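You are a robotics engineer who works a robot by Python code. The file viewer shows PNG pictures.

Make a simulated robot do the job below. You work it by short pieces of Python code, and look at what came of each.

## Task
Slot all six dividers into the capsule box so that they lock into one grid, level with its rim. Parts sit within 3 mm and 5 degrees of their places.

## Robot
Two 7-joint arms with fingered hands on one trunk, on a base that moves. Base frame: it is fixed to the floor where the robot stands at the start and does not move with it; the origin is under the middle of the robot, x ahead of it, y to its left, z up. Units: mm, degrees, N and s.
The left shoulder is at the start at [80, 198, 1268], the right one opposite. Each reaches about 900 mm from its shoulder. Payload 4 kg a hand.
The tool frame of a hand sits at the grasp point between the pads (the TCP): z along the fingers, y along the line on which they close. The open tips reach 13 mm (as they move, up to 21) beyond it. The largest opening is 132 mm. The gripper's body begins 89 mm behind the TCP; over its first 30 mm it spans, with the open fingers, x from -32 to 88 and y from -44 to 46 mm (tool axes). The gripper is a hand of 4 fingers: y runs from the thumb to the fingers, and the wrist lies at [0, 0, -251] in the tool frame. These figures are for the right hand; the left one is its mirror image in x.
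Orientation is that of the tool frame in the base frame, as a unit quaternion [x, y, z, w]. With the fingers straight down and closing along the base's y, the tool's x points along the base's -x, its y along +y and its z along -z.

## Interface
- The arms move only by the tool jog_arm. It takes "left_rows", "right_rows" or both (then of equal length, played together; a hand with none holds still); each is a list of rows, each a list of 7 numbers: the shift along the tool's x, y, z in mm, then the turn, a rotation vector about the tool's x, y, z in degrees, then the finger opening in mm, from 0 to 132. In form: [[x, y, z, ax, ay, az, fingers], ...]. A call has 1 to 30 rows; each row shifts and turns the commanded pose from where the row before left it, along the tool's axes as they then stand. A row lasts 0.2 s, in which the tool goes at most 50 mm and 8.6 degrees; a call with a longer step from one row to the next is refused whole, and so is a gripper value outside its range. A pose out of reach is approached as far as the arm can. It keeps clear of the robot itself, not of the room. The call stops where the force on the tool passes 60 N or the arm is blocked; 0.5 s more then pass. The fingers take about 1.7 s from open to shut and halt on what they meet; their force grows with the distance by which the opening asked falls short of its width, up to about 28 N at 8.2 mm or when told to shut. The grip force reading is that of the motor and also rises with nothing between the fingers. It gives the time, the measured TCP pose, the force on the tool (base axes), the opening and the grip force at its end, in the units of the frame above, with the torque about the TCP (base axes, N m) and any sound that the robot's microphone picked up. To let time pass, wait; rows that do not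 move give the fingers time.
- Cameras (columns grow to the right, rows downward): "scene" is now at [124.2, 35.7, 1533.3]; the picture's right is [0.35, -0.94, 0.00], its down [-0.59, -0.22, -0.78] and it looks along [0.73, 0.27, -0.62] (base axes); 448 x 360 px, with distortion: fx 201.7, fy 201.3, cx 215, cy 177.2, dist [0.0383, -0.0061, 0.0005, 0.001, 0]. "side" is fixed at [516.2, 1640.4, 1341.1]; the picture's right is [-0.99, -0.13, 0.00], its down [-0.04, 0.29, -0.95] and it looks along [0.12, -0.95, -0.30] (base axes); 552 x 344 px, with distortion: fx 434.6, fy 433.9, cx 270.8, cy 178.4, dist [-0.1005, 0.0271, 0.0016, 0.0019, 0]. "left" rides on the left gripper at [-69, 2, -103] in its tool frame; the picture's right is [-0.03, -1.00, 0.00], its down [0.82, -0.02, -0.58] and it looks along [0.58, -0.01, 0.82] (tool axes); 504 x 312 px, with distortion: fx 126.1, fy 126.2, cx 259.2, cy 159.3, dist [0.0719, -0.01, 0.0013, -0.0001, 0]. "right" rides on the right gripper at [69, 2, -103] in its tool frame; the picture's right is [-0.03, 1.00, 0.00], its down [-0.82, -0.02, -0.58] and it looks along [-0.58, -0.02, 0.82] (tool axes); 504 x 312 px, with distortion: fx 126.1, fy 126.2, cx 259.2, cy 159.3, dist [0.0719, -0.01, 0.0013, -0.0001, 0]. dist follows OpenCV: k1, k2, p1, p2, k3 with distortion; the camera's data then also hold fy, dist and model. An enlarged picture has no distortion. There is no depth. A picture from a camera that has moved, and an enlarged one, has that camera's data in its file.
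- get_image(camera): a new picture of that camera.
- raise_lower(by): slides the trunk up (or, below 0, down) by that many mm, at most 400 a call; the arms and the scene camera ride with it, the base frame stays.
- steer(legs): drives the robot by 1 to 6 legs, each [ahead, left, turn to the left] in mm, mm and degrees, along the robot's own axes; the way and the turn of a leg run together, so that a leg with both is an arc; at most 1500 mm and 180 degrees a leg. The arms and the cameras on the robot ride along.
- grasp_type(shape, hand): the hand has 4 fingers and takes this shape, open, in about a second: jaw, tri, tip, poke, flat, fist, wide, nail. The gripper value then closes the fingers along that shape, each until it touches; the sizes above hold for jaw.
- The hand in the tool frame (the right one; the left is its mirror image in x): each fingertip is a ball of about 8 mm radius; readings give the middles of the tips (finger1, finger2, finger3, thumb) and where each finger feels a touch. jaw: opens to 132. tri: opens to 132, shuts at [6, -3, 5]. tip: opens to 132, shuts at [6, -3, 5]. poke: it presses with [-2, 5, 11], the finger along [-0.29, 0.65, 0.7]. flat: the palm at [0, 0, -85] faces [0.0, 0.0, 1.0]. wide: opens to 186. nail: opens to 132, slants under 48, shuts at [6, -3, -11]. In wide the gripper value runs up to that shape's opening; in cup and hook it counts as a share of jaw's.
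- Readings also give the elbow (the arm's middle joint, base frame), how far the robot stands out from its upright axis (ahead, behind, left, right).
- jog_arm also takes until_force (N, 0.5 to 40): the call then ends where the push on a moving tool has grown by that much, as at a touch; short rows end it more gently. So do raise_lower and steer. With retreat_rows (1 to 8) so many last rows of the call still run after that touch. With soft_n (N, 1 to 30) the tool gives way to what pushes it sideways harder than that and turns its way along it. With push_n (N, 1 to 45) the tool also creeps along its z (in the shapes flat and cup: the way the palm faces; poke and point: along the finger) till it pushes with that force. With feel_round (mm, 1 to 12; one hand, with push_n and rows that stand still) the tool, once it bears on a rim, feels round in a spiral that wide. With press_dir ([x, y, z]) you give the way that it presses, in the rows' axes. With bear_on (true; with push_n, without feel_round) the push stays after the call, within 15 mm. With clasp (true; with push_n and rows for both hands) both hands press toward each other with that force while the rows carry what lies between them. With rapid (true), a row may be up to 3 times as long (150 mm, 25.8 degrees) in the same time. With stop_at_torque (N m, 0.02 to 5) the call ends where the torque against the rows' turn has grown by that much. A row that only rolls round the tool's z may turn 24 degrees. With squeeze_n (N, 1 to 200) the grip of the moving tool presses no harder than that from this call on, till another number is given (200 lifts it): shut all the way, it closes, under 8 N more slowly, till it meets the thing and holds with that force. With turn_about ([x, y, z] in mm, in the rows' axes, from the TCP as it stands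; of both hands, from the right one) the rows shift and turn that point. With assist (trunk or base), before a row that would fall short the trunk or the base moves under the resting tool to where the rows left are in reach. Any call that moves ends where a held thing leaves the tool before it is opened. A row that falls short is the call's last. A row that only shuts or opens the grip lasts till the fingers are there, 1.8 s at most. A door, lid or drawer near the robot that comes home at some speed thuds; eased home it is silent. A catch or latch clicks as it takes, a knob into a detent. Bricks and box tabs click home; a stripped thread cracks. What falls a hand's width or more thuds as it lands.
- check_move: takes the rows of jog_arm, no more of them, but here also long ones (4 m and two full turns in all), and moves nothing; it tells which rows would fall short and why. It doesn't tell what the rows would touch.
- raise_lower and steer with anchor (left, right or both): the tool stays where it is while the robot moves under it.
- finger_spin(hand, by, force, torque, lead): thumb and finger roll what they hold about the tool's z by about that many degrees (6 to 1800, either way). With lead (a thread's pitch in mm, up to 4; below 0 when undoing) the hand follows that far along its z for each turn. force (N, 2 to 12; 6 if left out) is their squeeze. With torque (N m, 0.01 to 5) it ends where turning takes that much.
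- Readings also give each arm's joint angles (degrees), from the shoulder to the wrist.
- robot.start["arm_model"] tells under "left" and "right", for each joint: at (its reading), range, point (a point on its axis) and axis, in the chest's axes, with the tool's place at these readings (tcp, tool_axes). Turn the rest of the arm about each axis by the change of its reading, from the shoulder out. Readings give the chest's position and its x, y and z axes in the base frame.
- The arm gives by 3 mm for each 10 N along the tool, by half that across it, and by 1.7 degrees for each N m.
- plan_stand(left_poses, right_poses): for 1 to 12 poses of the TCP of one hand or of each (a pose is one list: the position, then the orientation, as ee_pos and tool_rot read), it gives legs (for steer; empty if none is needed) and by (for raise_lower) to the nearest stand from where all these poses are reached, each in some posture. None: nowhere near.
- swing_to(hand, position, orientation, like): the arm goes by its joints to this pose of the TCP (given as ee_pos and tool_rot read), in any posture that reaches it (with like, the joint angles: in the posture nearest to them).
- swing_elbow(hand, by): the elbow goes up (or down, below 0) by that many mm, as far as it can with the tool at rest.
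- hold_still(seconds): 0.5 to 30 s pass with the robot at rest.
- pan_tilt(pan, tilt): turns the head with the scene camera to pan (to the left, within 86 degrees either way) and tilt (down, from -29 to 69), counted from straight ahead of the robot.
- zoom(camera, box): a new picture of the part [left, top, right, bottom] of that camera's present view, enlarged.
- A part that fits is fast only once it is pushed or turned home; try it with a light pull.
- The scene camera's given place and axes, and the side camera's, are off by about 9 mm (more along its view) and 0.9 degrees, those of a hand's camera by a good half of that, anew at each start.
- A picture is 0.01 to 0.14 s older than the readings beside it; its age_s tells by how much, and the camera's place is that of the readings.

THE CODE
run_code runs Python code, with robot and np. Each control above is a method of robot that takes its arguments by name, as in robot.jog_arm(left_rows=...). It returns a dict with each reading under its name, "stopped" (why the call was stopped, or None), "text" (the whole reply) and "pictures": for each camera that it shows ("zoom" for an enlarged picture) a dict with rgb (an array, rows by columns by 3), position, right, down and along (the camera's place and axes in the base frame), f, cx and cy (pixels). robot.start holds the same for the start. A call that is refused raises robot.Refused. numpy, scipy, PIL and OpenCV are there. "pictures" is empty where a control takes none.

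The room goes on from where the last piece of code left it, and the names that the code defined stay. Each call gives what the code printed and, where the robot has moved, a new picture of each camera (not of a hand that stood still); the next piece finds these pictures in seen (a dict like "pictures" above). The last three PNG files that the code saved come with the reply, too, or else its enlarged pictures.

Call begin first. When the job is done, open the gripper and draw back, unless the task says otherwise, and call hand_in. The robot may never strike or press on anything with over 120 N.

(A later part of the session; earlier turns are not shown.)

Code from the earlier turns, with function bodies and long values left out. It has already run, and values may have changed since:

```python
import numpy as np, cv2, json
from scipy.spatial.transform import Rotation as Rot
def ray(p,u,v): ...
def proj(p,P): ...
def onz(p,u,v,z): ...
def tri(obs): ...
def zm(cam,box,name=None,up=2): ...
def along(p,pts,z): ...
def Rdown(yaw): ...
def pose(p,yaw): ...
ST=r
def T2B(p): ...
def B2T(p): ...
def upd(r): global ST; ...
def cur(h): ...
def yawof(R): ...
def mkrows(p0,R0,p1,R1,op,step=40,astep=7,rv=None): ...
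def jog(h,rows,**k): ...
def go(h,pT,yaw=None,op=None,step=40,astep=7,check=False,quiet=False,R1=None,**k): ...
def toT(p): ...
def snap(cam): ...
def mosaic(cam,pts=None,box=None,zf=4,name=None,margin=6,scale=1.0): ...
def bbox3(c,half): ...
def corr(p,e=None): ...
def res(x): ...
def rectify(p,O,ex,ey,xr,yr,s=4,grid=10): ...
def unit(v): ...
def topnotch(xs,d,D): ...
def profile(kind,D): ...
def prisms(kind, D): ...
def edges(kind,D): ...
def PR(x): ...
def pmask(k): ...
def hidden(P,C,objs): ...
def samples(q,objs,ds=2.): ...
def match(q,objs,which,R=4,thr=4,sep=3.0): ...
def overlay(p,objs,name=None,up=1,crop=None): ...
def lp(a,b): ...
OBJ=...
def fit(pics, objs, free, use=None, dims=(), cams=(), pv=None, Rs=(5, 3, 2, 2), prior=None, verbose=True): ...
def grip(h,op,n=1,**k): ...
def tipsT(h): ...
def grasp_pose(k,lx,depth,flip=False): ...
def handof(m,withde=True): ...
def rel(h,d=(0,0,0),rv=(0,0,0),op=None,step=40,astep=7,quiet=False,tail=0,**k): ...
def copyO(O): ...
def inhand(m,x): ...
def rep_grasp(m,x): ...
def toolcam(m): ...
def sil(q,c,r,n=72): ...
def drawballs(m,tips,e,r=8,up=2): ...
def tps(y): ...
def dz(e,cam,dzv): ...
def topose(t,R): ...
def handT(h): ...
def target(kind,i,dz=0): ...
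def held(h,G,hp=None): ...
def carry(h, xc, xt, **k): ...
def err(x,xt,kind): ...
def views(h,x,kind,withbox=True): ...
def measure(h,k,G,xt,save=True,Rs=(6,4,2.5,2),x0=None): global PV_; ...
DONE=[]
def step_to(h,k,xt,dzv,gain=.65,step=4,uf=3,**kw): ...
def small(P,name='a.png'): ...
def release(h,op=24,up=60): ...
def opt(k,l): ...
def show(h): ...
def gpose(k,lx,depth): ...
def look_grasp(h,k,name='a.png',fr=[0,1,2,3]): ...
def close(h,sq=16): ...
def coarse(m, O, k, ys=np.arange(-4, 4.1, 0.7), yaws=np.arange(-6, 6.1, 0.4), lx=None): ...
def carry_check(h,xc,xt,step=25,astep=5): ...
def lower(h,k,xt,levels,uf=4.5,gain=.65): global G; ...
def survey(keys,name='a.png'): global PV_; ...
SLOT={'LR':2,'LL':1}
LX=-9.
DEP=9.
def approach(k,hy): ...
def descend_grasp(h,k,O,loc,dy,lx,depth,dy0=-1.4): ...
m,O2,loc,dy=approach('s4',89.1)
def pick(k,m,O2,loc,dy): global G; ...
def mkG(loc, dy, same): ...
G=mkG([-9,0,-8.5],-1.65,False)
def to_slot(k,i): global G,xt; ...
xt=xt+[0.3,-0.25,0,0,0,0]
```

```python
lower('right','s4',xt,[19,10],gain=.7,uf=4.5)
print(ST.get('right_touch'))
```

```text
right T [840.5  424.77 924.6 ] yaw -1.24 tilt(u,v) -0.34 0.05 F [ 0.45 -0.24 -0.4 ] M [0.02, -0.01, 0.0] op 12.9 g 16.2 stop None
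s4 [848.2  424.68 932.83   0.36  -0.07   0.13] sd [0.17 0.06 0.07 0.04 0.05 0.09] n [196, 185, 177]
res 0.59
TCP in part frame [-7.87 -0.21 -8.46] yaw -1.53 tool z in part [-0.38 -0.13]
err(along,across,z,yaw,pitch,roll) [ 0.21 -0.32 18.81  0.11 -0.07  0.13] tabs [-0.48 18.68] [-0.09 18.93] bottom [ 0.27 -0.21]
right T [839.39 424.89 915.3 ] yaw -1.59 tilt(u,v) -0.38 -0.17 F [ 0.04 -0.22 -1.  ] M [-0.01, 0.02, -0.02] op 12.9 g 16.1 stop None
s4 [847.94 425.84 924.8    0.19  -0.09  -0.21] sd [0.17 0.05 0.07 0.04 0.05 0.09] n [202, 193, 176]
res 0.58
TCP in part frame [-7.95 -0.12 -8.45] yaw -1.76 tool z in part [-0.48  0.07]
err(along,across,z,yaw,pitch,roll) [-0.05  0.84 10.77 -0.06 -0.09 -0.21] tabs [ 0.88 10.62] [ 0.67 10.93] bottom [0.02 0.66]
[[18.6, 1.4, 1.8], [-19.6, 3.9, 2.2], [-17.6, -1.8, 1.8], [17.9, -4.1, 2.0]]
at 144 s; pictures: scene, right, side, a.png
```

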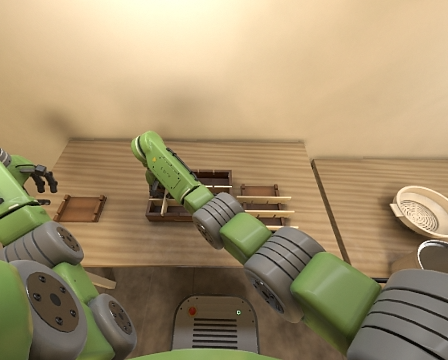

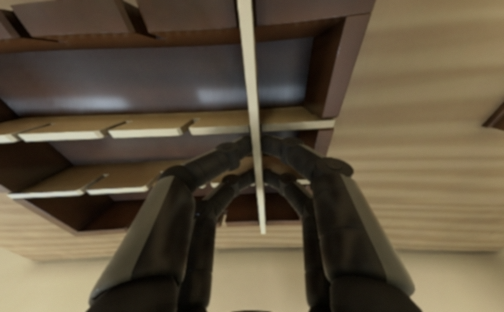

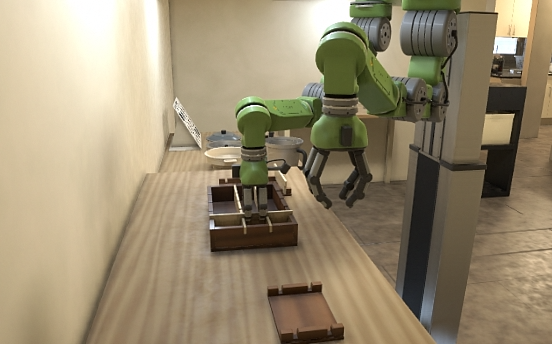

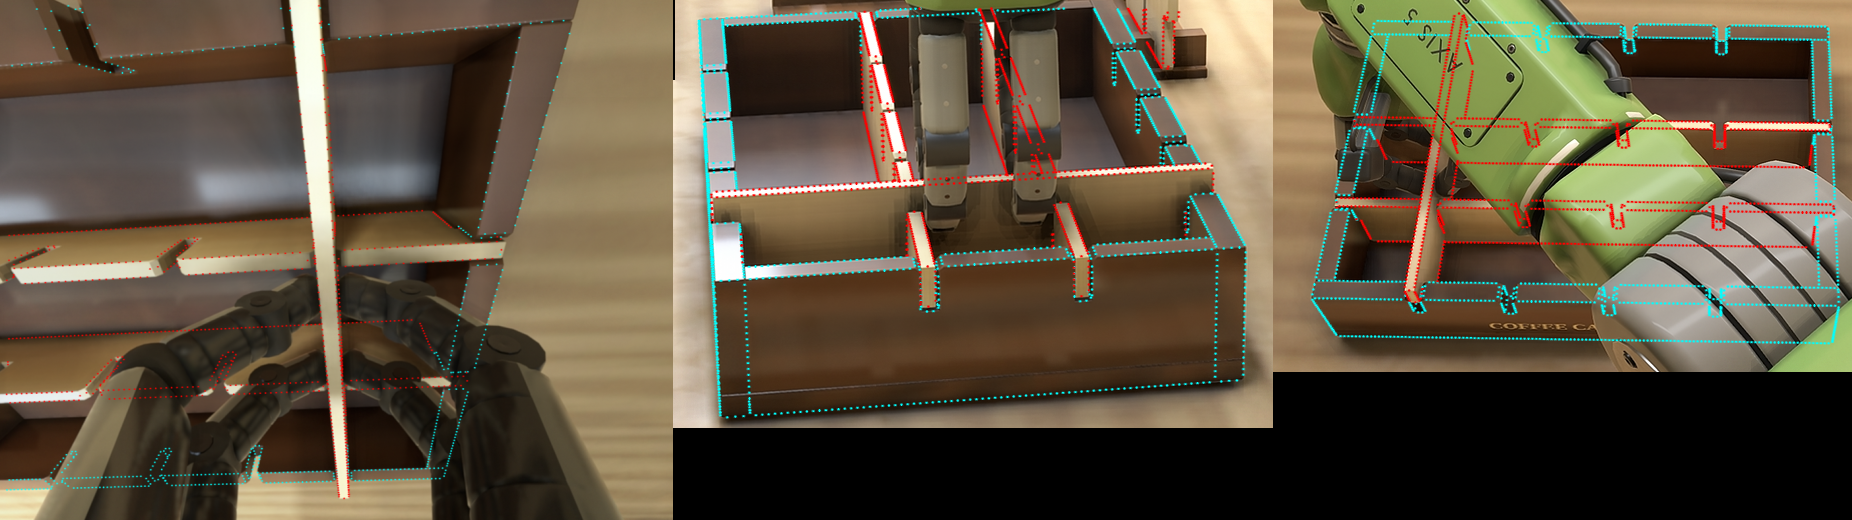

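```python
rel('right',[0,-0.5,-12],step=2,until_force=4.5)
G=measure('right','s4',G,xt,save=False); small(PV_[:2]); print(ST.get('right_touch'))
```

```text
right T [838.95 424.08 906.2 ] yaw -1.37 tilt(u,v) -0.24 -0.08 F [1.31 0.56 0.4 ] M [0.04, -0.03, 0.0] op 12.9 g 16.1 stop None
s4 [846.98 424.6  914.43   0.18  -0.06  -1.53] sd [0.32 0.05 0.07 0.03 0.05 0.08] n [319, 182, 136]
res 0.67
TCP in part frame [-7.62  0.03 -8.06] yaw -1.61 tool z in part [-0.61  1.42]
err(along,across,z,yaw,pitch,roll) [-1.01 -0.39  0.4  -0.06 -0.06 -1.53] tabs [-0.75  0.31] [-0.96  0.51] bottom [-0.97 -1.69]
[[18.2, 2.6, 2.6], [-18.5, 4.8, 3.0], [-18.2, -2.1, 1.8], [18.3, -3.1, 1.8]]
at 146 s; pictures: scene, right, side, a.png
```

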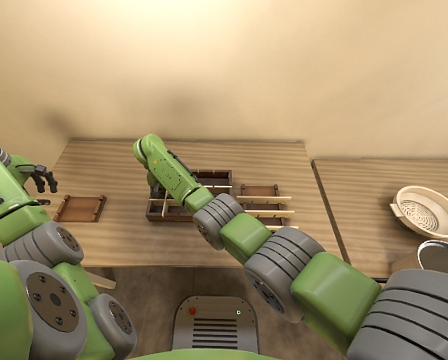

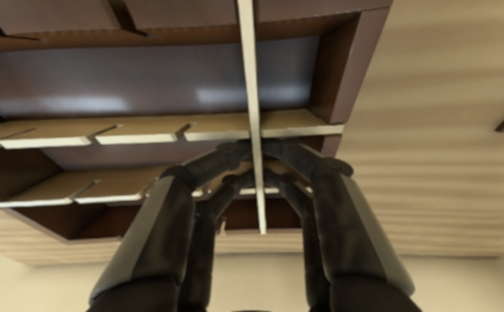

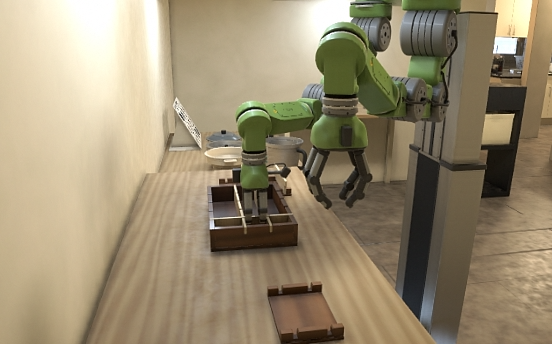

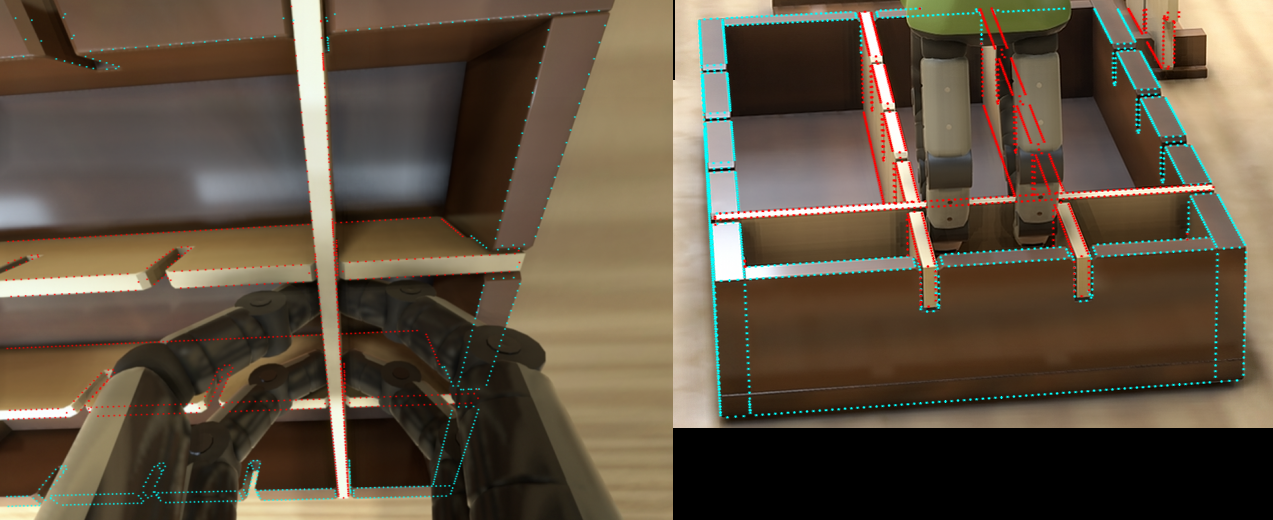

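```python
rel('right',[0.4,0.2,-2],step=1,until_force=4.5,tail=1)
release('right',op=20,up=95); DONE.append('s4'); OBJ['s4']=('short',target('short',1))
go('right',[830,200,1010],-45,step=30)
m,O2,loc,dy=approach('s3',-90.9)
```

```text
right T [839.8  424.87 903.9 ] yaw -1.37 tilt(u,v) -0.37 -0.17 F [ 0.15 -0.56  1.6 ] M [0.06, -0.02, -0.02] op 12.9 g 15.9 stop stopped in row 4 (right hand): the force on the tool changed by as much as was asked; the commanded pose now lies on the row's line, as far along as the tool got
right T [839.86 425.06 903.6 ] yaw -1.48 tilt(u,v) -0.24 -0.08 F [ 0.24 -0.59  0.1 ] M [-0.02, -0.02, 0.0] op 19.3 g 0.1 stop None
right T [837.49 424.09 998.4 ] yaw -1.48 tilt(u,v) -0.24 -0.08 F [0.46 0.49 0.1 ] M [0.0, -0.02, -0.01] op 20.3 g 0.1 stop None
right T [ 829.68  198.93 1012.1 ] yaw -45.01 tilt(u,v) -0.10 0.06 F [ 0.81 -0.44  0.1 ] M [-0.01, -0.01, 0.01] op 20.3 g 0.1 stop None
right T [827.59  54.62 995.6 ] yaw -90.93 tilt(u,v) -0.09 -0.07 F [-0.94 -0.35 -0.2 ] M [0.01, -0.02, 0.01] op 28.0 g 0.1 stop None
right T [828.43  53.54 936.5 ] yaw -90.86 tilt(u,v) 0.12 0.23 F [-0.11 -0.38  0.  ] M [0.03, 0.0, 0.0] op 27.8 g 0.1 stop None
[-3.5, 1.9, 30.4, 81.6, 118.3, 150.2, 122.4]
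s3 [827.03  43.53 909.82 -89.48   0.     0.2 ] sd [0.07 0.33 0.98 0.03] n [266]
res 0.37
TCP in part frame [-10.27   2.36  25.15] yaw -1.39 tool z in part [-0.26 -0.02]
at 157 s; pictures: scene, right, side, a.png
```

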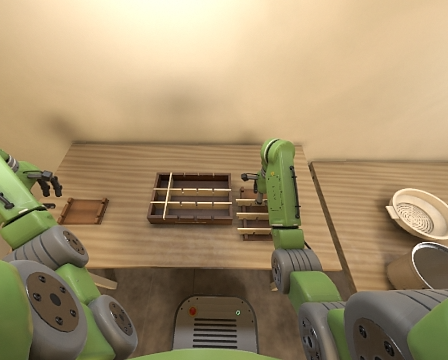

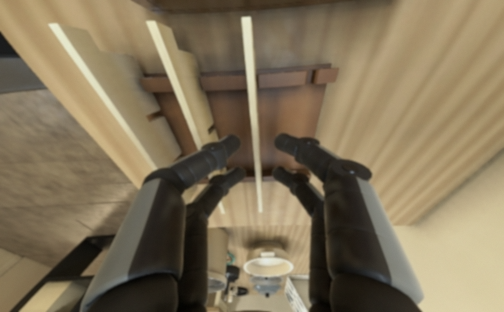

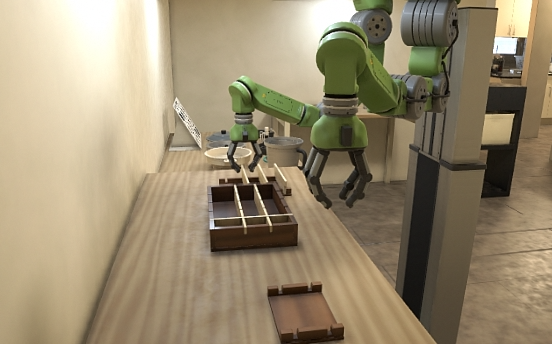

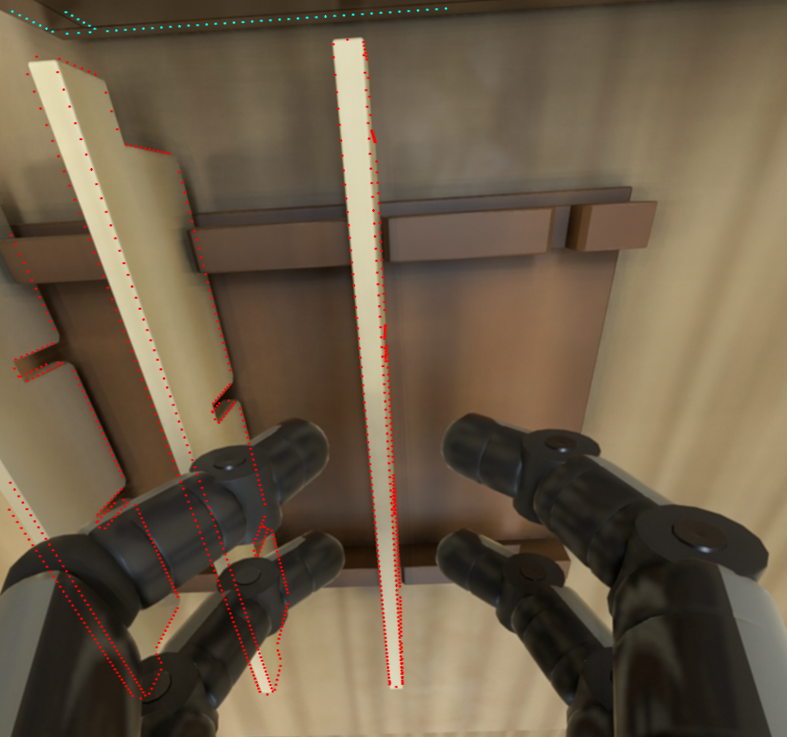

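```python
def look_grasp(h,k,name='a.png',fr=[0,1,2,3]):
    m=mosaic(h,box=[140,0,380,255],zf=3.5)
    O=copyO(OBJ); fit([m],O,{k:fr},use=[k],Rs=(10,6,3,2),prior=[3,3,1.5,2,2,3],verbose=False); overlay(m,O,name); loc,dy=rep_grasp(m,O[k][1])
    return m,O,loc,dy
def pick(k,m,O2,loc,dy):
    global G
    m,O2,loc,dy=descend_grasp('right',k,O2,loc,dy,LX,DEP)
    for i in range(3):
        if ST['stopped']: return False
        if abs(loc[1])<1. and abs(loc[0]-LX)<1.2: break
        t,R=PR(O2[k][1]); d=R@(np.array([LX,0,loc[2]])-loc)*.6
        rel('right',d); m,O2,loc,dy=look_grasp('right',k)
    if abs(loc[1])>1.4: return False
    close('right')
    G=mkG([loc[0],-.2,loc[2]-.8],-1.55,False)
    rel('right',[0,0,24],step=4,until_force=5)
    return not ST['stopped']
if pick('s3',m,O2,loc,dy): to_slot('s3',2)
```

```text
right T [826.9   50.45 901.9 ] yaw -90.86 tilt(u,v) 0.12 0.23 F [0.47 0.18 0.  ] M [0.0, 0.01, 0.01] op 27.8 g 0.0 stop None
TCP in part frame [-9.07  1.25 -7.95] yaw -1.39 tool z in part [-0.22  0.02]
right T [826.5   50.87 900.4 ] yaw -90.86 tilt(u,v) 0.12 0.23 F [-0.23  0.28 -0.2 ] M [0.03, -0.02, 0.01] op 27.8 g 0.1 stop None
TCP in part frame [-8.87  0.35 -7.86] yaw -1.35 tool z in part [-0.25 -0.09]
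right T [826.38  50.81 900.2 ] yaw -91.03 tilt(u,v) 0.02 0.16 F [0.08 0.29 0.1 ] M [-0.02, 0.03, -0.01] op 13.4 g 15.7 stop None
[[18.3, 7.1, 0.7], [-18.0, 8.1, 2.4], [-17.8, -7.5, 3.5], [18.5, -10.4, 2.1]] [[18.2, 2.0, 2.0], [-18.2, 3.5, 1.5], [-17.9, -3.1, 3.0], [17.7, -4.0, 1.7]]
right T [827.3   51.47 927.  ] yaw -90.77 tilt(u,v) 0.28 0.20 F [-0.14  0.25 -0.9 ] M [-0.0, 0.02, 0.0] op 13.4 g 15.9 stop None
right T [826.78  52.56 991.9 ] yaw -90.77 tilt(u,v) 0.18 0.14 F [ 0.14 -0.25 -0.4 ] M [-0.01, 0.01, 0.02] op 13.4 g 16.0 stop None
18 every row is in reach
right T [840.4  368.12 989.2 ] yaw -1.37 tilt(u,v) 0.10 -0.13 F [-0.11  0.34 -0.5 ] M [-0.03, 0.01, 0.02] op 13.4 g 16.4 stop None
right T [838.9  368.35 964.2 ] yaw -1.24 tilt(u,v) 0.02 0.11 F [ 0.26 -0.18 -0.6 ] M [-0.02, 0.02, -0.01] op 13.4 g 16.5 stop None
[-38.5, 31.5, 21.3, 52.8, 130.7, 133.6, 80.3]
s3 [848.4  368.1  975.86   1.24   0.03   1.4 ] sd [0.11 0.07 0.06 0.03 0.05 0.08] n [263, 302, 167]
res 0.72
TCP in part frame [ -8.81   0.52 -10.09] yaw -2.55 tool z in part [-0.1  -1.29]
err(along,across,z,yaw,pitch,roll) [ 0.47 -0.44 61.84  0.99  0.03  1.4 ] tabs [-1.74 61.9 ] [ 1.72 61.79] bottom [0.42 0.76]
at 170 s; pictures: scene, right, side, a.png
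```

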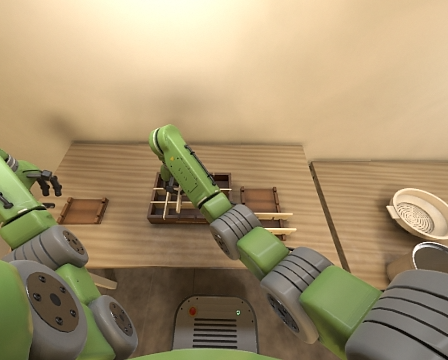

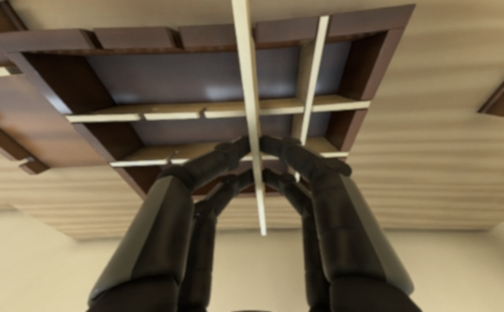

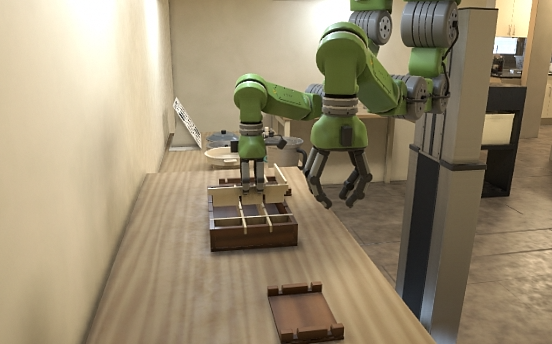

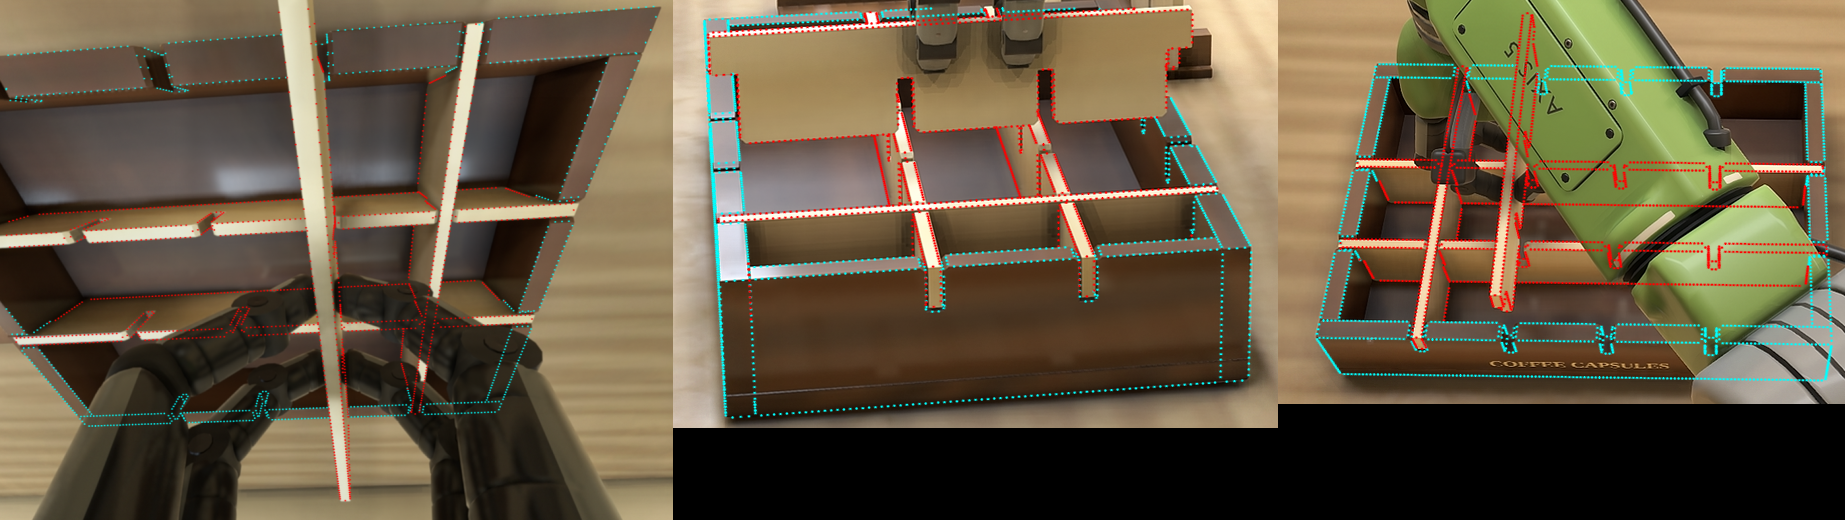

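```python
xt=xt+[0.1,-0.1,0,0,0,0]
lower('right','s3',xt,[53,42,27],gain=.7,uf=4)
```

```text
right T [838.89 368.67 956.1 ] yaw -1.82 tilt(u,v) -0.07 -1.15 F [ 0.45 -0.96 -0.8 ] M [0.02, 0.01, 0.0] op 13.4 g 16.5 stop None
s3 [847.59 368.2  966.11   0.69   0.16   0.24] sd [0.09 0.07 0.06 0.03 0.05 0.08] n [254, 346, 201]
res 0.72
TCP in part frame [ -8.6    0.51 -10.12] yaw -2.56 tool z in part [-0.14 -1.28]
err(along,across,z,yaw,pitch,roll) [-0.44 -0.23 52.08  0.45  0.16  0.24] tabs [-0.94 52.37] [ 0.62 51.8 ] bottom [-0.58 -0.03]
right T [837.64 369.03 945.5 ] yaw -2.27 tilt(u,v) -0.32 -1.23 F [-0.34 -0.11  0.5 ] M [0.01, -0.0, 0.0] op 13.4 g 15.9 stop None
s3 [847.15 368.77 955.96   0.17   0.29   0.1 ] sd [0.1  0.06 0.06 0.03 0.05 0.08] n [257, 332, 208]
res 0.73
TCP in part frame [ -8.56   0.52 -10.14] yaw -2.56 tool z in part [-0.14 -1.28]
err(along,across,z,yaw,pitch,roll) [-0.88  0.33 41.93 -0.08  0.29  0.1 ] tabs [ 0.5  42.44] [ 0.22 41.43] bottom [-1.13  0.42]
right T [837.83 367.52 929.4 ] yaw -2.28 tilt(u,v) 0.25 -1.32 F [ 0.19 -0.06 -0.1 ] M [0.01, 0.01, -0.01] op 13.4 g 15.9 stop None
s3 [848.63 367.63 940.58   0.2   -0.19  -0.09] sd [0.15 0.05 0.07 0.03 0.05 0.08] n [276, 209, 200]
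res 0.65
TCP in part frame [ -8.96   0.49 -10.37] yaw -2.60 tool z in part [-0.14 -1.23]
err(along,across,z,yaw,pitch,roll) [ 0.59 -0.81 26.55 -0.04 -0.19 -0.09] tabs [-0.76 26.22] [-0.92 26.89] bottom [ 0.76 -0.89]
at 174 s; pictures: scene, right, side, a.png
```

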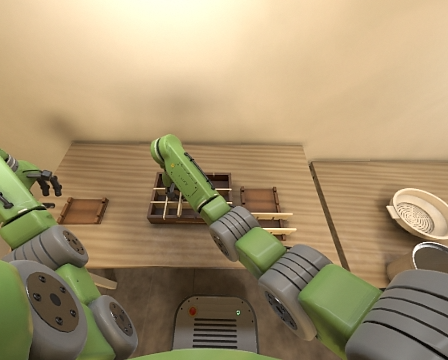

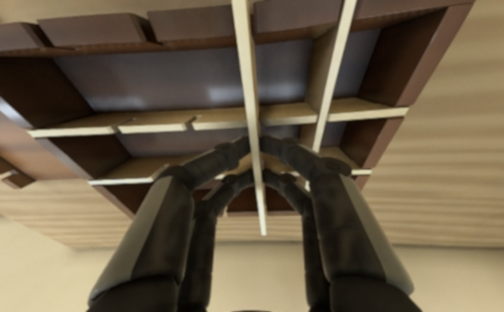

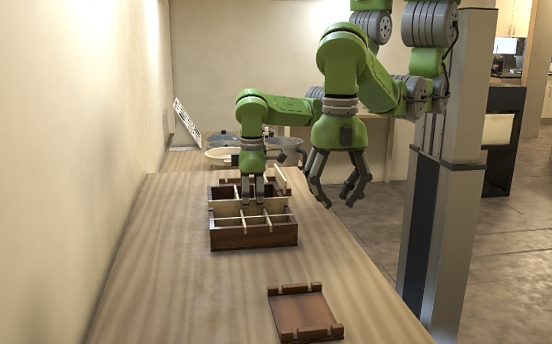

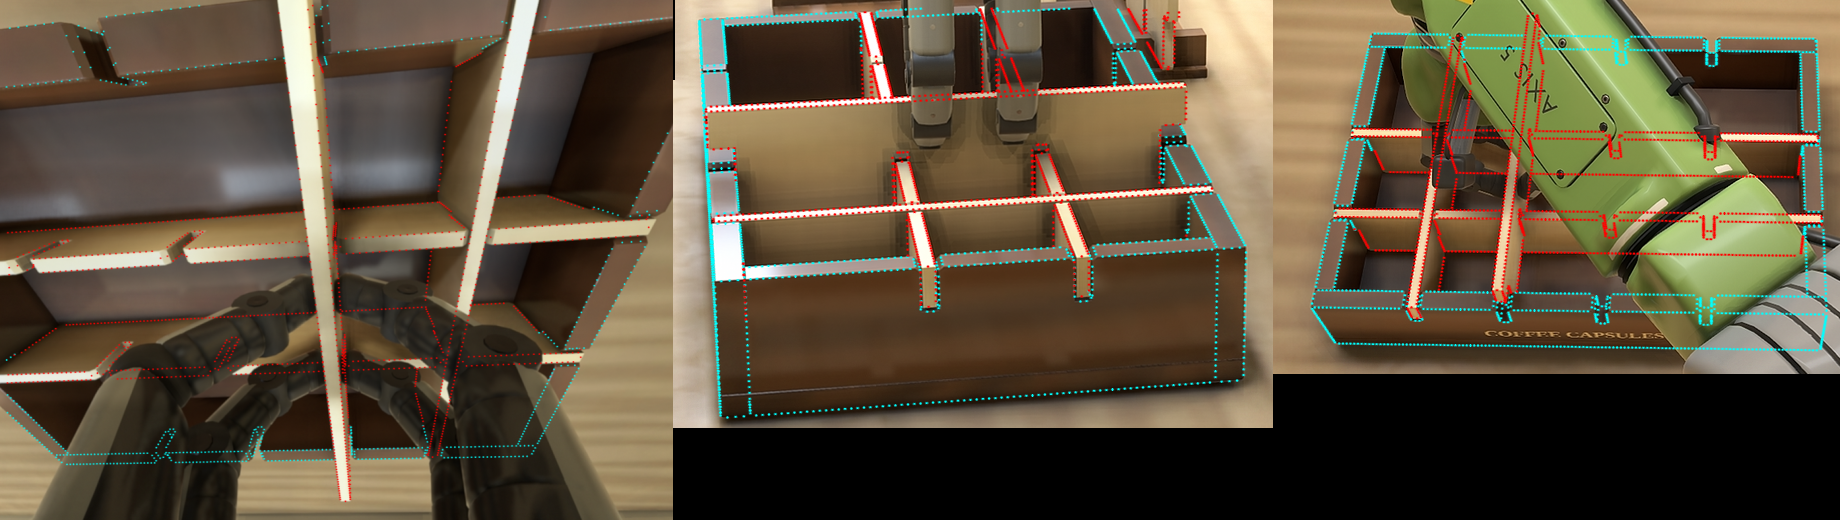

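```python
def seat(k):
    global G
    lower('right',k,xt,[19,10],gain=.6,uf=4.5)
    if ST['stopped']: return False
    step_to('right',k,xt,-2.5,gain=.5,step=2,uf=4.5)
    G=measure('right',k,G,xt,save=False); small(PV_[:2]); print(ST.get('right_touch'))
    return OBJ[k][1][2]-xt[2]<1
print(seat('s3'))
```

```text
right T [838.92 369.49 923.9 ] yaw -2.28 tilt(u,v) 0.25 -1.32 F [-0.87 -0.48 -1.1 ] M [-0.03, 0.01, 0.01] op 13.4 g 15.6 stop None
s3 [848.17 369.23 934.63   0.29  -0.23  -0.16] sd [0.18 0.05 0.07 0.03 0.05 0.08] n [262, 195, 196]
res 0.71
TCP in part frame [ -8.99   0.49 -10.42] yaw -2.63 tool z in part [-0.14 -1.15]
err(along,across,z,yaw,pitch,roll) [ 0.14  0.79 20.6   0.04 -0.23 -0.16] tabs [ 0.67 20.21] [ 0.81 21.  ] bottom [0.34 0.65]
right T [838.23 367.82 911.4 ] yaw -2.16 tilt(u,v) -0.49 -0.85 F [0.2  0.67 0.7 ] M [0.0, 0.01, 0.01] op 12.2 g 15.8 stop None
s3 [847.39 368.54 921.47   0.17  -0.34   0.44] sd [0.21 0.05 0.07 0.03 0.05 0.09] n [255, 195, 175]
res 0.7
TCP in part frame [ -8.7    0.47 -10.22] yaw -2.52 tool z in part [-0.84 -1.32]
err(along,across,z,yaw,pitch,roll) [-0.65  0.1   7.45 -0.07 -0.34  0.44] tabs [0.36 6.86] [0.11 8.05] bottom [-0.35  0.48]
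right T [838.52 368.47 903.4 ] yaw -2.27 tilt(u,v) -0.49 -0.85 F [-0.54  0.99  0.9 ] M [-0.02, 0.06, 0.02] op 12.2 g 16.8 stop None
s3 [848.03 368.17 913.9    0.17  -0.02   0.1 ] sd [0.23 0.05 0.07 0.03 0.06 0.1 ] n [251, 156, 171]
res 0.62
TCP in part frame [ -8.86   0.43 -10.3 ] yaw -2.53 tool z in part [-0.58 -1.04]
err(along,across,z,yaw,pitch,roll) [-0.   -0.27 -0.12 -0.08 -0.02  0.1 ] tabs [-0.1  -0.16] [-0.38 -0.09] bottom [ 0.02 -0.18]
[[17.0, 2.4, 1.9], [-19.0, 2.8, 2.3], [-17.7, -3.2, 1.8], [17.7, -4.1, 2.8]]
True
at 178 s; pictures: scene, right, side, a.png
```

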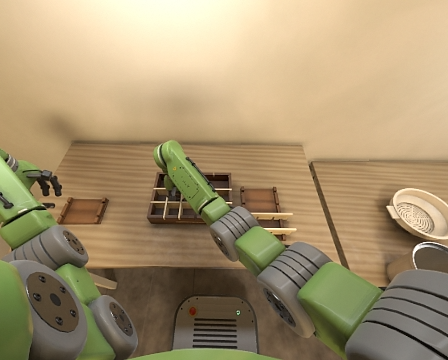

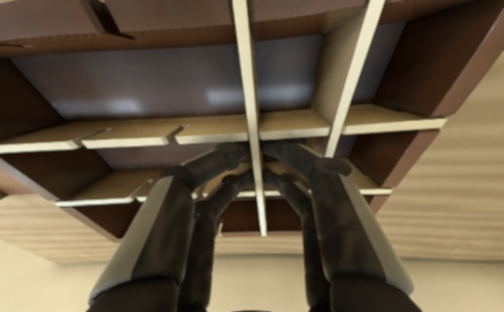

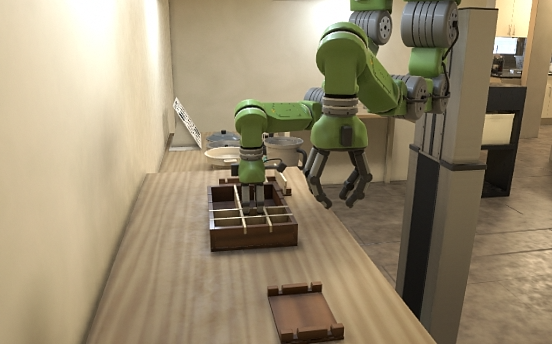

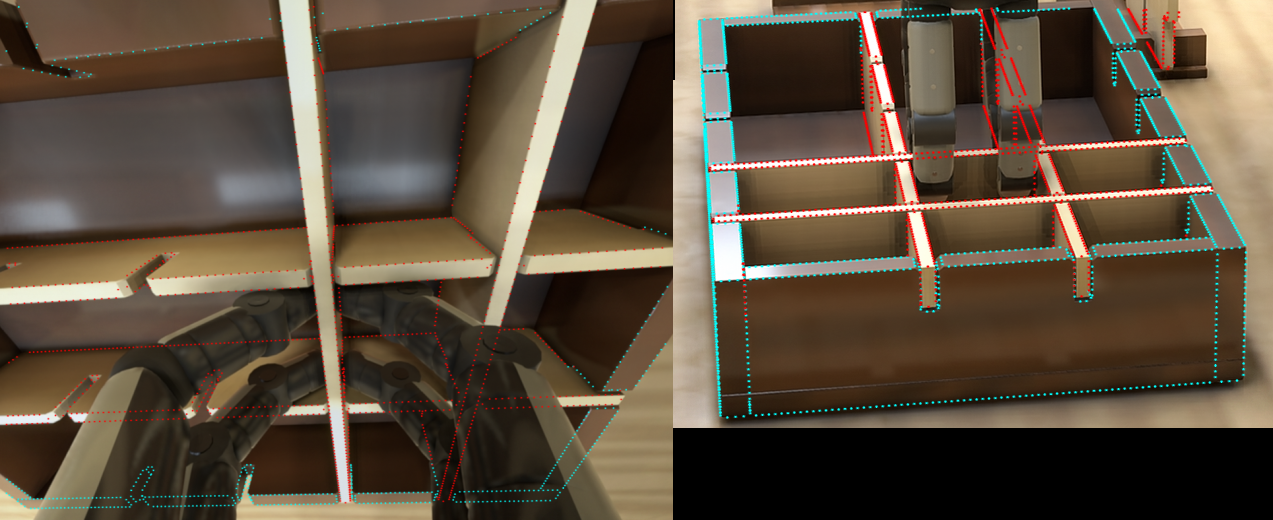

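```python
release('right',op=20,up=95); DONE.append('s3')
go('right',[800,170,1010],45,step=30)
m,O2,loc,dy=approach('s2',89.0)
if pick('s2',m,O2,loc,dy): to_slot('s2',3)
```

```text
right T [837.91 367.08 902.7 ] yaw -2.27 tilt(u,v) -0.60 -1.53 F [-0.48  0.14 -0.4 ] M [0.0, 0.01, -0.01] op 17.7 g 0.0 stop None
right T [837.56 366.25 997.1 ] yaw -2.29 tilt(u,v) -0.09 -1.26 F [ 0.16 -0.15 -0.3 ] M [-0.0, -0.01, -0.02] op 20.0 g 0.1 stop None
right T [ 801.72  170.64 1011.7 ] yaw 45.14 tilt(u,v) -0.19 -0.17 F [-0.08  0.44  0.3 ] M [0.05, -0.02, 0.02] op 20.0 g 0.1 stop None
right T [767.87  36.35 995.6 ] yaw 89.07 tilt(u,v) 0.07 0.48 F [0.62 1.07 0.2 ] M [-0.02, -0.01, -0.01] op 28.2 g 0.1 stop None
right T [767.53  33.42 935.  ] yaw 88.97 tilt(u,v) -0.12 -0.23 F [ 0.04 -0.22  0.4 ] M [0.0, 0.0, 0.01] op 28.2 g 0.0 stop None
[-1.2, -28.9, 69.2, 65.0, 130.6, 133.3, -47.2]
TCP in part frame [-9.36 -0.46 22.7 ] yaw -1.47 tool z in part [-0.32  0.12]
right T [766.8  32.7 902.7] yaw 88.81 tilt(u,v) -0.12 -0.23 F [ 0.18  0.26 -0.2 ] M [0.0, 0.01, 0.01] op 28.2 g 0.2 stop None
TCP in part frame [-10.96  -1.    -9.06] yaw -1.52 tool z in part [-0.38  0.08]
right T [766.31  33.16 903.3 ] yaw 88.97 tilt(u,v) -0.05 -0.32 F [-0.37 -0.2  -0.3 ] M [-0.02, -0.0, 0.03] op 28.2 g 0.1 stop None
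TCP in part frame [-9.05 -0.04 -7.47] yaw -1.47 tool z in part [-0.22  0.09]
right T [766.21  33.18 903.1 ] yaw 88.97 tilt(u,v) -0.12 -0.23 F [-0.86 -0.79 -0.2 ] M [0.0, 0.0, 0.0] op 13.4 g 16.1 stop None
[[18.7, 6.7, 1.3], [-18.1, 8.2, 2.8], [-17.8, -8.4, 1.7], [17.9, -9.5, 2.6]] [[18.0, 2.7, 1.3], [-18.7, 2.4, 2.0], [-17.9, -3.6, 1.4], [17.5, -4.3, 3.0]]
right T [765.49  34.64 927.4 ] yaw 88.81 tilt(u,v) -0.05 -0.32 F [-0.23  0.28 -0.1 ] M [0.03, 0.0, 0.02] op 13.3 g 16.0 stop None
right T [766.01  33.56 990.  ] yaw 88.97 tilt(u,v) -0.02 -0.16 F [-0.01  0.32 -0.7 ] M [-0.0, 0.02, 0.0] op 13.3 g 15.7 stop None
19 every row is in reach
right T [838.6  310.31 989.6 ] yaw -1.35 tilt(u,v) 0.11 -0.02 F [ 0.26 -0.18 -0.2 ] M [0.02, 0.02, -0.04] op 13.3 g 15.6 stop None
right T [840.16 304.22 966.6 ] yaw -1.24 tilt(u,v) -0.10 0.13 F [ 0.04 -0.22 -0.2 ] M [0.02, 0.01, -0.01] op 13.3 g 15.9 stop None
[-32.8, 24.1, 21.2, 66.4, 122.0, 145.4, 65.8]
s2 [847.81 303.28 974.69  -0.27  -0.21   1.95] sd [0.1  0.06 0.07 0.03 0.06 0.08] n [265, 264, 157]
res 0.62
TCP in part frame [-8.28  0.8  -7.96] yaw -0.95 tool z in part [-0.35 -1.79]
err(along,across,z,yaw,pitch,roll) [-0.4  -3.53 60.67 -0.52 -0.21  1.95] tabs [-2.03 60.31] [-3.84 61.05] bottom [-0.2  -1.86]
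at 200 s; pictures: scene, right, side, a.png
```

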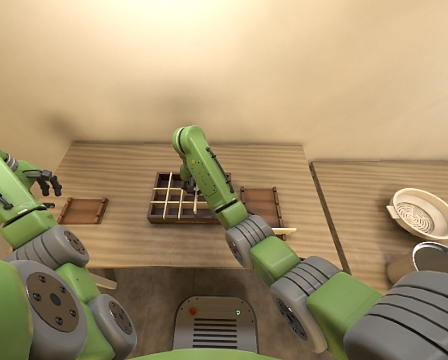

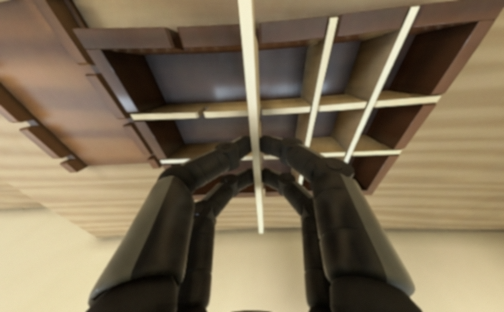

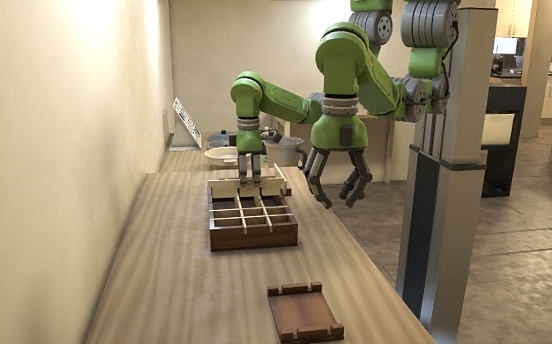

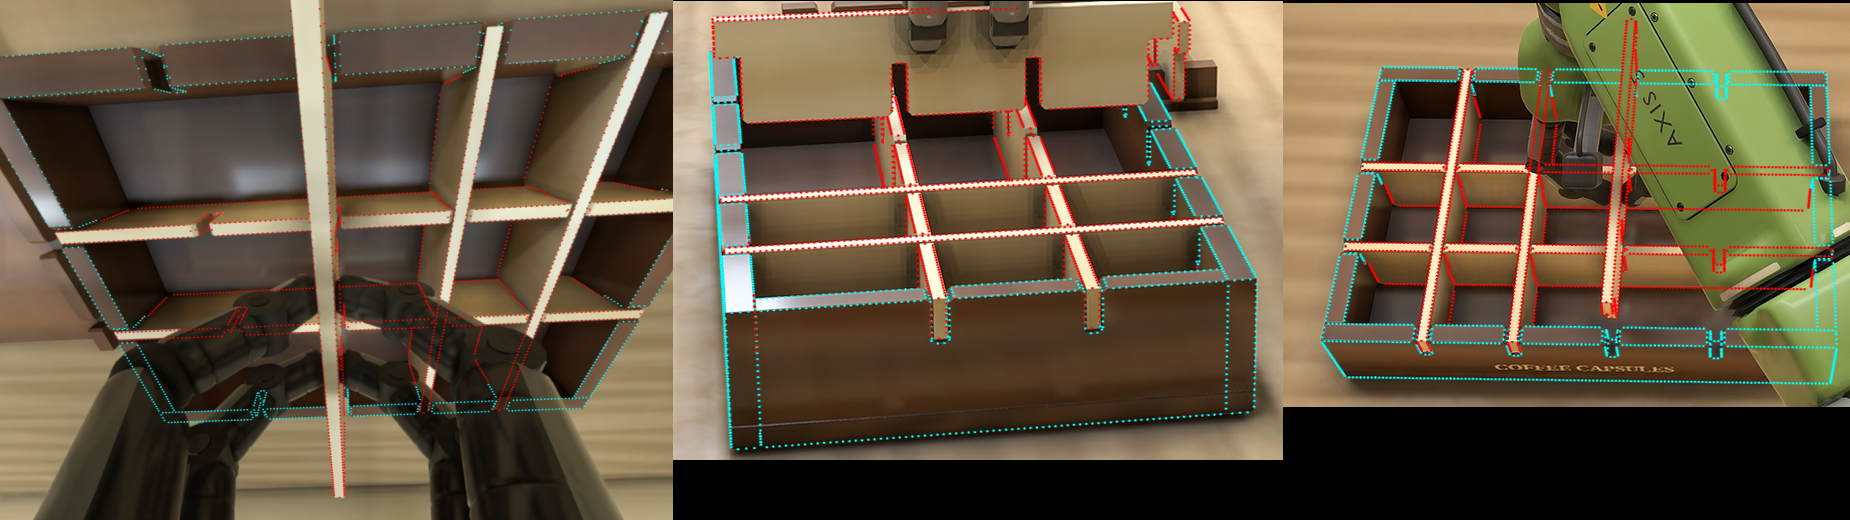

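```python
xt=xt+[0.1,-0.1,0,0,0,0]
lower('right','s2',xt,[54,42,27],gain=.7,uf=4)
e=err(OBJ['s2'][1],xt,'short')
if not ST['stopped'] and abs(e[1])<1.6 and abs(e[3])<.6: print(seat('s2'))
```

```text
right T [839.96 306.05 960.2 ] yaw -0.78 tilt(u,v) -0.20 -1.36 F [ 0.15 -0.56 -0.6 ] M [-0.02, 0.03, -0.02] op 13.3 g 16.1 stop None
s2 [849.1  305.26 968.07   0.21   0.03   0.64] sd [0.13 0.06 0.07 0.03 0.06 0.08] n [268, 225, 160]
res 0.62
TCP in part frame [-8.36  0.79 -8.03] yaw -0.95 tool z in part [-0.31 -1.82]
err(along,across,z,yaw,pitch,roll) [ 0.8  -1.46 54.05 -0.04  0.03  0.64] tabs [-1.19 54.1 ] [-1.33 54.  ] bottom [ 0.77 -0.91]
right T [839.31 306.66 946.1 ] yaw -0.78 tilt(u,v) -0.27 -1.81 F [-0.08  0.44 -0.7 ] M [-0.0, -0.01, 0.01] op 13.3 g 15.6 stop None
s2 [847.29 306.16 955.41   0.16   0.13   0.12] sd [0.1  0.06 0.07 0.03 0.05 0.08] n [253, 270, 168]
res 0.62
TCP in part frame [-8.23  0.8  -8.04] yaw -0.95 tool z in part [-0.34 -1.87]
err(along,across,z,yaw,pitch,roll) [-1.01 -0.55 41.38 -0.08  0.13  0.12] tabs [-0.37 41.61] [-0.65 41.15] bottom [-1.12 -0.44]
right T [838.07 306.71 934.4 ] yaw -0.78 tilt(u,v) -0.27 -1.81 F [ 0.4  0.3 -0.3] M [0.04, -0.01, -0.02] op 13.3 g 15.8 stop None
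s2 [847.58 306.74 942.65   0.04   0.01   0.42] sd [0.13 0.06 0.06 0.03 0.05 0.09] n [245, 314, 164]
res 0.68
TCP in part frame [-8.04  0.8  -7.64] yaw -0.79 tool z in part [-0.62 -2.19]
err(along,across,z,yaw,pitch,roll) [-0.72  0.03 28.63 -0.21  0.01  0.42] tabs [ 0.52 28.65] [-0.2  28.61] bottom [-0.73  0.39]
err(along,across,z,yaw,pitch,roll) [-0.72  0.03 28.63 -0.21  0.01  0.42] tabs [ 0.52 28.65] [-0.2  28.61] bottom [-0.73  0.39]
right T [840.27 307.11 923.9 ] yaw -0.68 tilt(u,v) 0.21 -2.46 F [-0.44  0.65 -0.9 ] M [-0.0, 0.03, 0.01] op 13.3 g 16.1 stop None
s2 [848.58 307.   933.18   0.12  -0.26  -0.43] sd [0.18 0.05 0.07 0.03 0.06 0.08] n [252, 192, 157]
res 0.62
TCP in part frame [-8.43  0.78 -8.07] yaw -0.88 tool z in part [-0.35 -1.9 ]
err(along,across,z,yaw,pitch,roll) [ 0.29  0.28 19.16 -0.12 -0.26 -0.43] tabs [ 0.37 18.7 ] [-0.06 19.62] bottom [ 0.51 -0.09]
right T [839.29 306.98 914.9 ] yaw -0.43 tilt(u,v) -0.07 -2.07 F [-0.16  0.88  0.1 ] M [-0.01, 0.02, -0.03] op 13.0 g 16.4 stop None
s2 [848.74 306.47 923.78   0.23  -0.48  -0.48] sd [0.26 0.05 0.07 0.03 0.05 0.09] n [255, 187, 146]
res 0.58
TCP in part frame [-8.44  0.75 -8.  ] yaw -0.93 tool z in part [-0.72 -1.44]
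err(along,across,z,yaw,pitch,roll) [ 0.45 -0.25  9.75 -0.01 -0.48 -0.48] tabs [-0.37  8.92] [-0.42 10.59] bottom [ 0.85 -0.66]
right T [840.5  306.83 904.7 ] yaw -0.31 tilt(u,v) -0.15 -1.83 F [0.73 0.72 3.3 ] M [0.02, 0.02, -0.04] op 13.0 g 16.0 stop None
s2 [848.8  306.57 913.93   0.3   -0.01  -0.26] sd [0.37 0.05 0.08 0.03 0.06 0.1 ] n [236, 157, 146]
res 0.56
TCP in part frame [-8.41  0.7  -8.29] yaw -0.60 tool z in part [-0.2  -1.66]
err(along,across,z,yaw,pitch,roll) [ 0.5  -0.14 -0.09  0.05 -0.01 -0.26] tabs [-0.31 -0.11] [-0.13 -0.07] bottom [ 0.51 -0.37]
[[17.9, 2.0, 1.7], [-18.2, 2.7, 2.3], [-18.1, -4.2, 1.4], [17.6, -4.0, 2.7]]
True
at 208 s; pictures: scene, right, side, a.png
```

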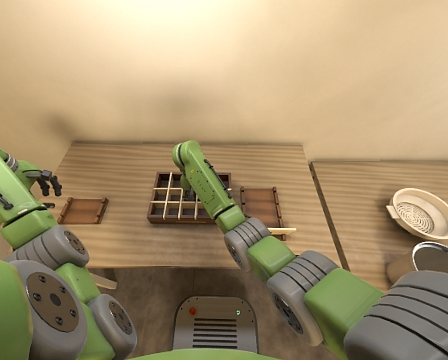

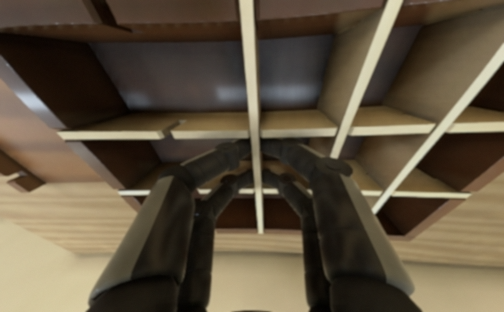

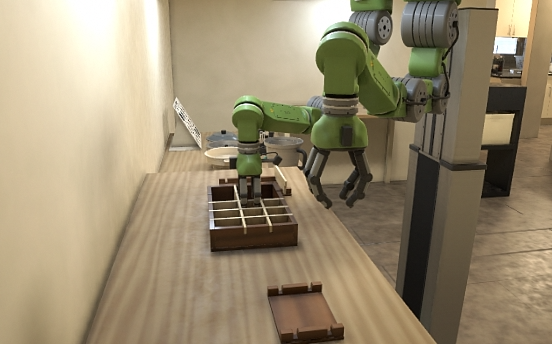

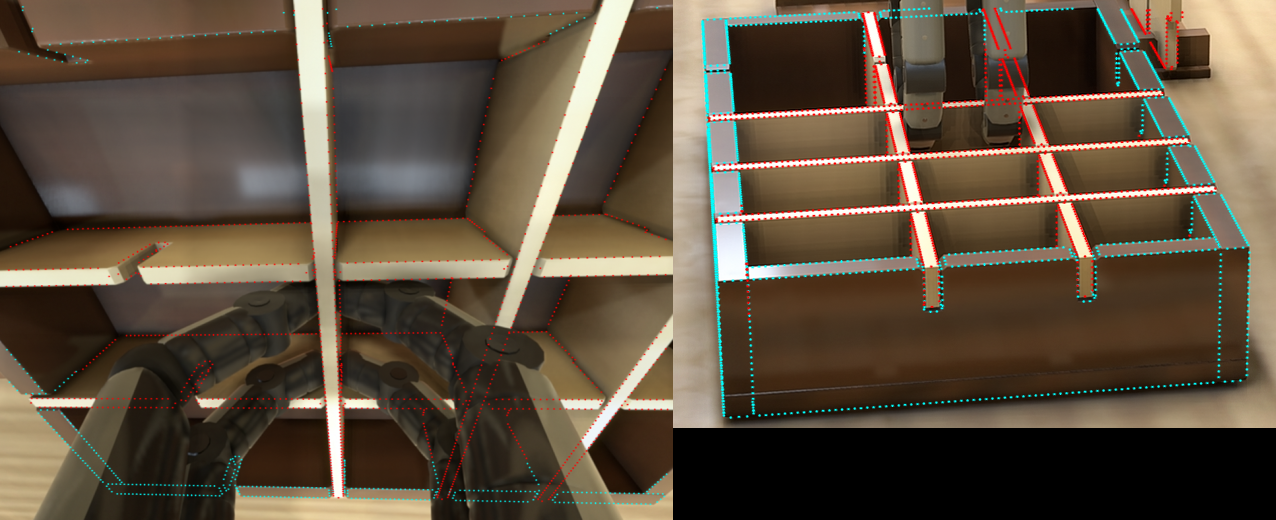

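```python
release('right',op=20,up=95); DONE.append('s2')
go('right',[790,170,1000],-45,step=30)
P=gpose('s1',LX,DEP)
go('right',P+[0,0,95],-91,check=True)
go('right',P,-91,check=True)
m,O2,loc,dy=approach('s1',-91.0)
```

```text
right T [839.85 306.4  902.8 ] yaw -0.30 tilt(u,v) -0.64 -1.99 F [-0.   -0.73  0.  ] M [-0.02, -0.03, -0.02] op 19.9 g 0.1 stop None
right T [840.83 304.76 996.5 ] yaw -0.31 tilt(u,v) -0.38 -1.80 F [-0.02  0.63 -0.3 ] M [-0.01, -0.01, -0.01] op 19.4 g 0.0 stop None
right T [ 788.49  169.93 1000.6 ] yaw -45.37 tilt(u,v) -0.10 0.06 F [-0.26 -0.55 -0.5 ] M [0.0, 0.01, -0.01] op 19.4 g 0.0 stop None
every row is in reach
right fingertips at the last pose, as now bent (base frame): [[677.0, 272.0, 993.0], [686.0, 237.0, 993.0], [652.0, 227.0, 993.0], [642.0, 262.0, 993.0]]
every row is in reach
right fingertips at the last pose, as now bent (base frame): [[677.0, 272.0, 898.0], [686.0, 237.0, 898.0], [652.0, 227.0, 898.0], [642.0, 262.0, 898.0]]
right T [709.15  51.12 999.  ] yaw -90.70 tilt(u,v) 0.04 -0.25 F [ 0.   0.  -0.2] M [-0.0, 0.02, 0.0] op 27.0 g 0.1 stop None
right T [705.8   53.56 933.1 ] yaw -91.02 tilt(u,v) -0.14 0.18 F [ 0.01 -0.32  0.  ] M [0.03, 0.02, 0.02] op 27.0 g 0.1 stop None
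[-4.8, -27.5, 44.4, 97.7, 116.3, 152.5, 121.8]
TCP in part frame [-11.68  -0.89  22.18] yaw -1.42 tool z in part [-0.34  0.  ]
at 218 s; pictures: scene, right, side, a.png
```

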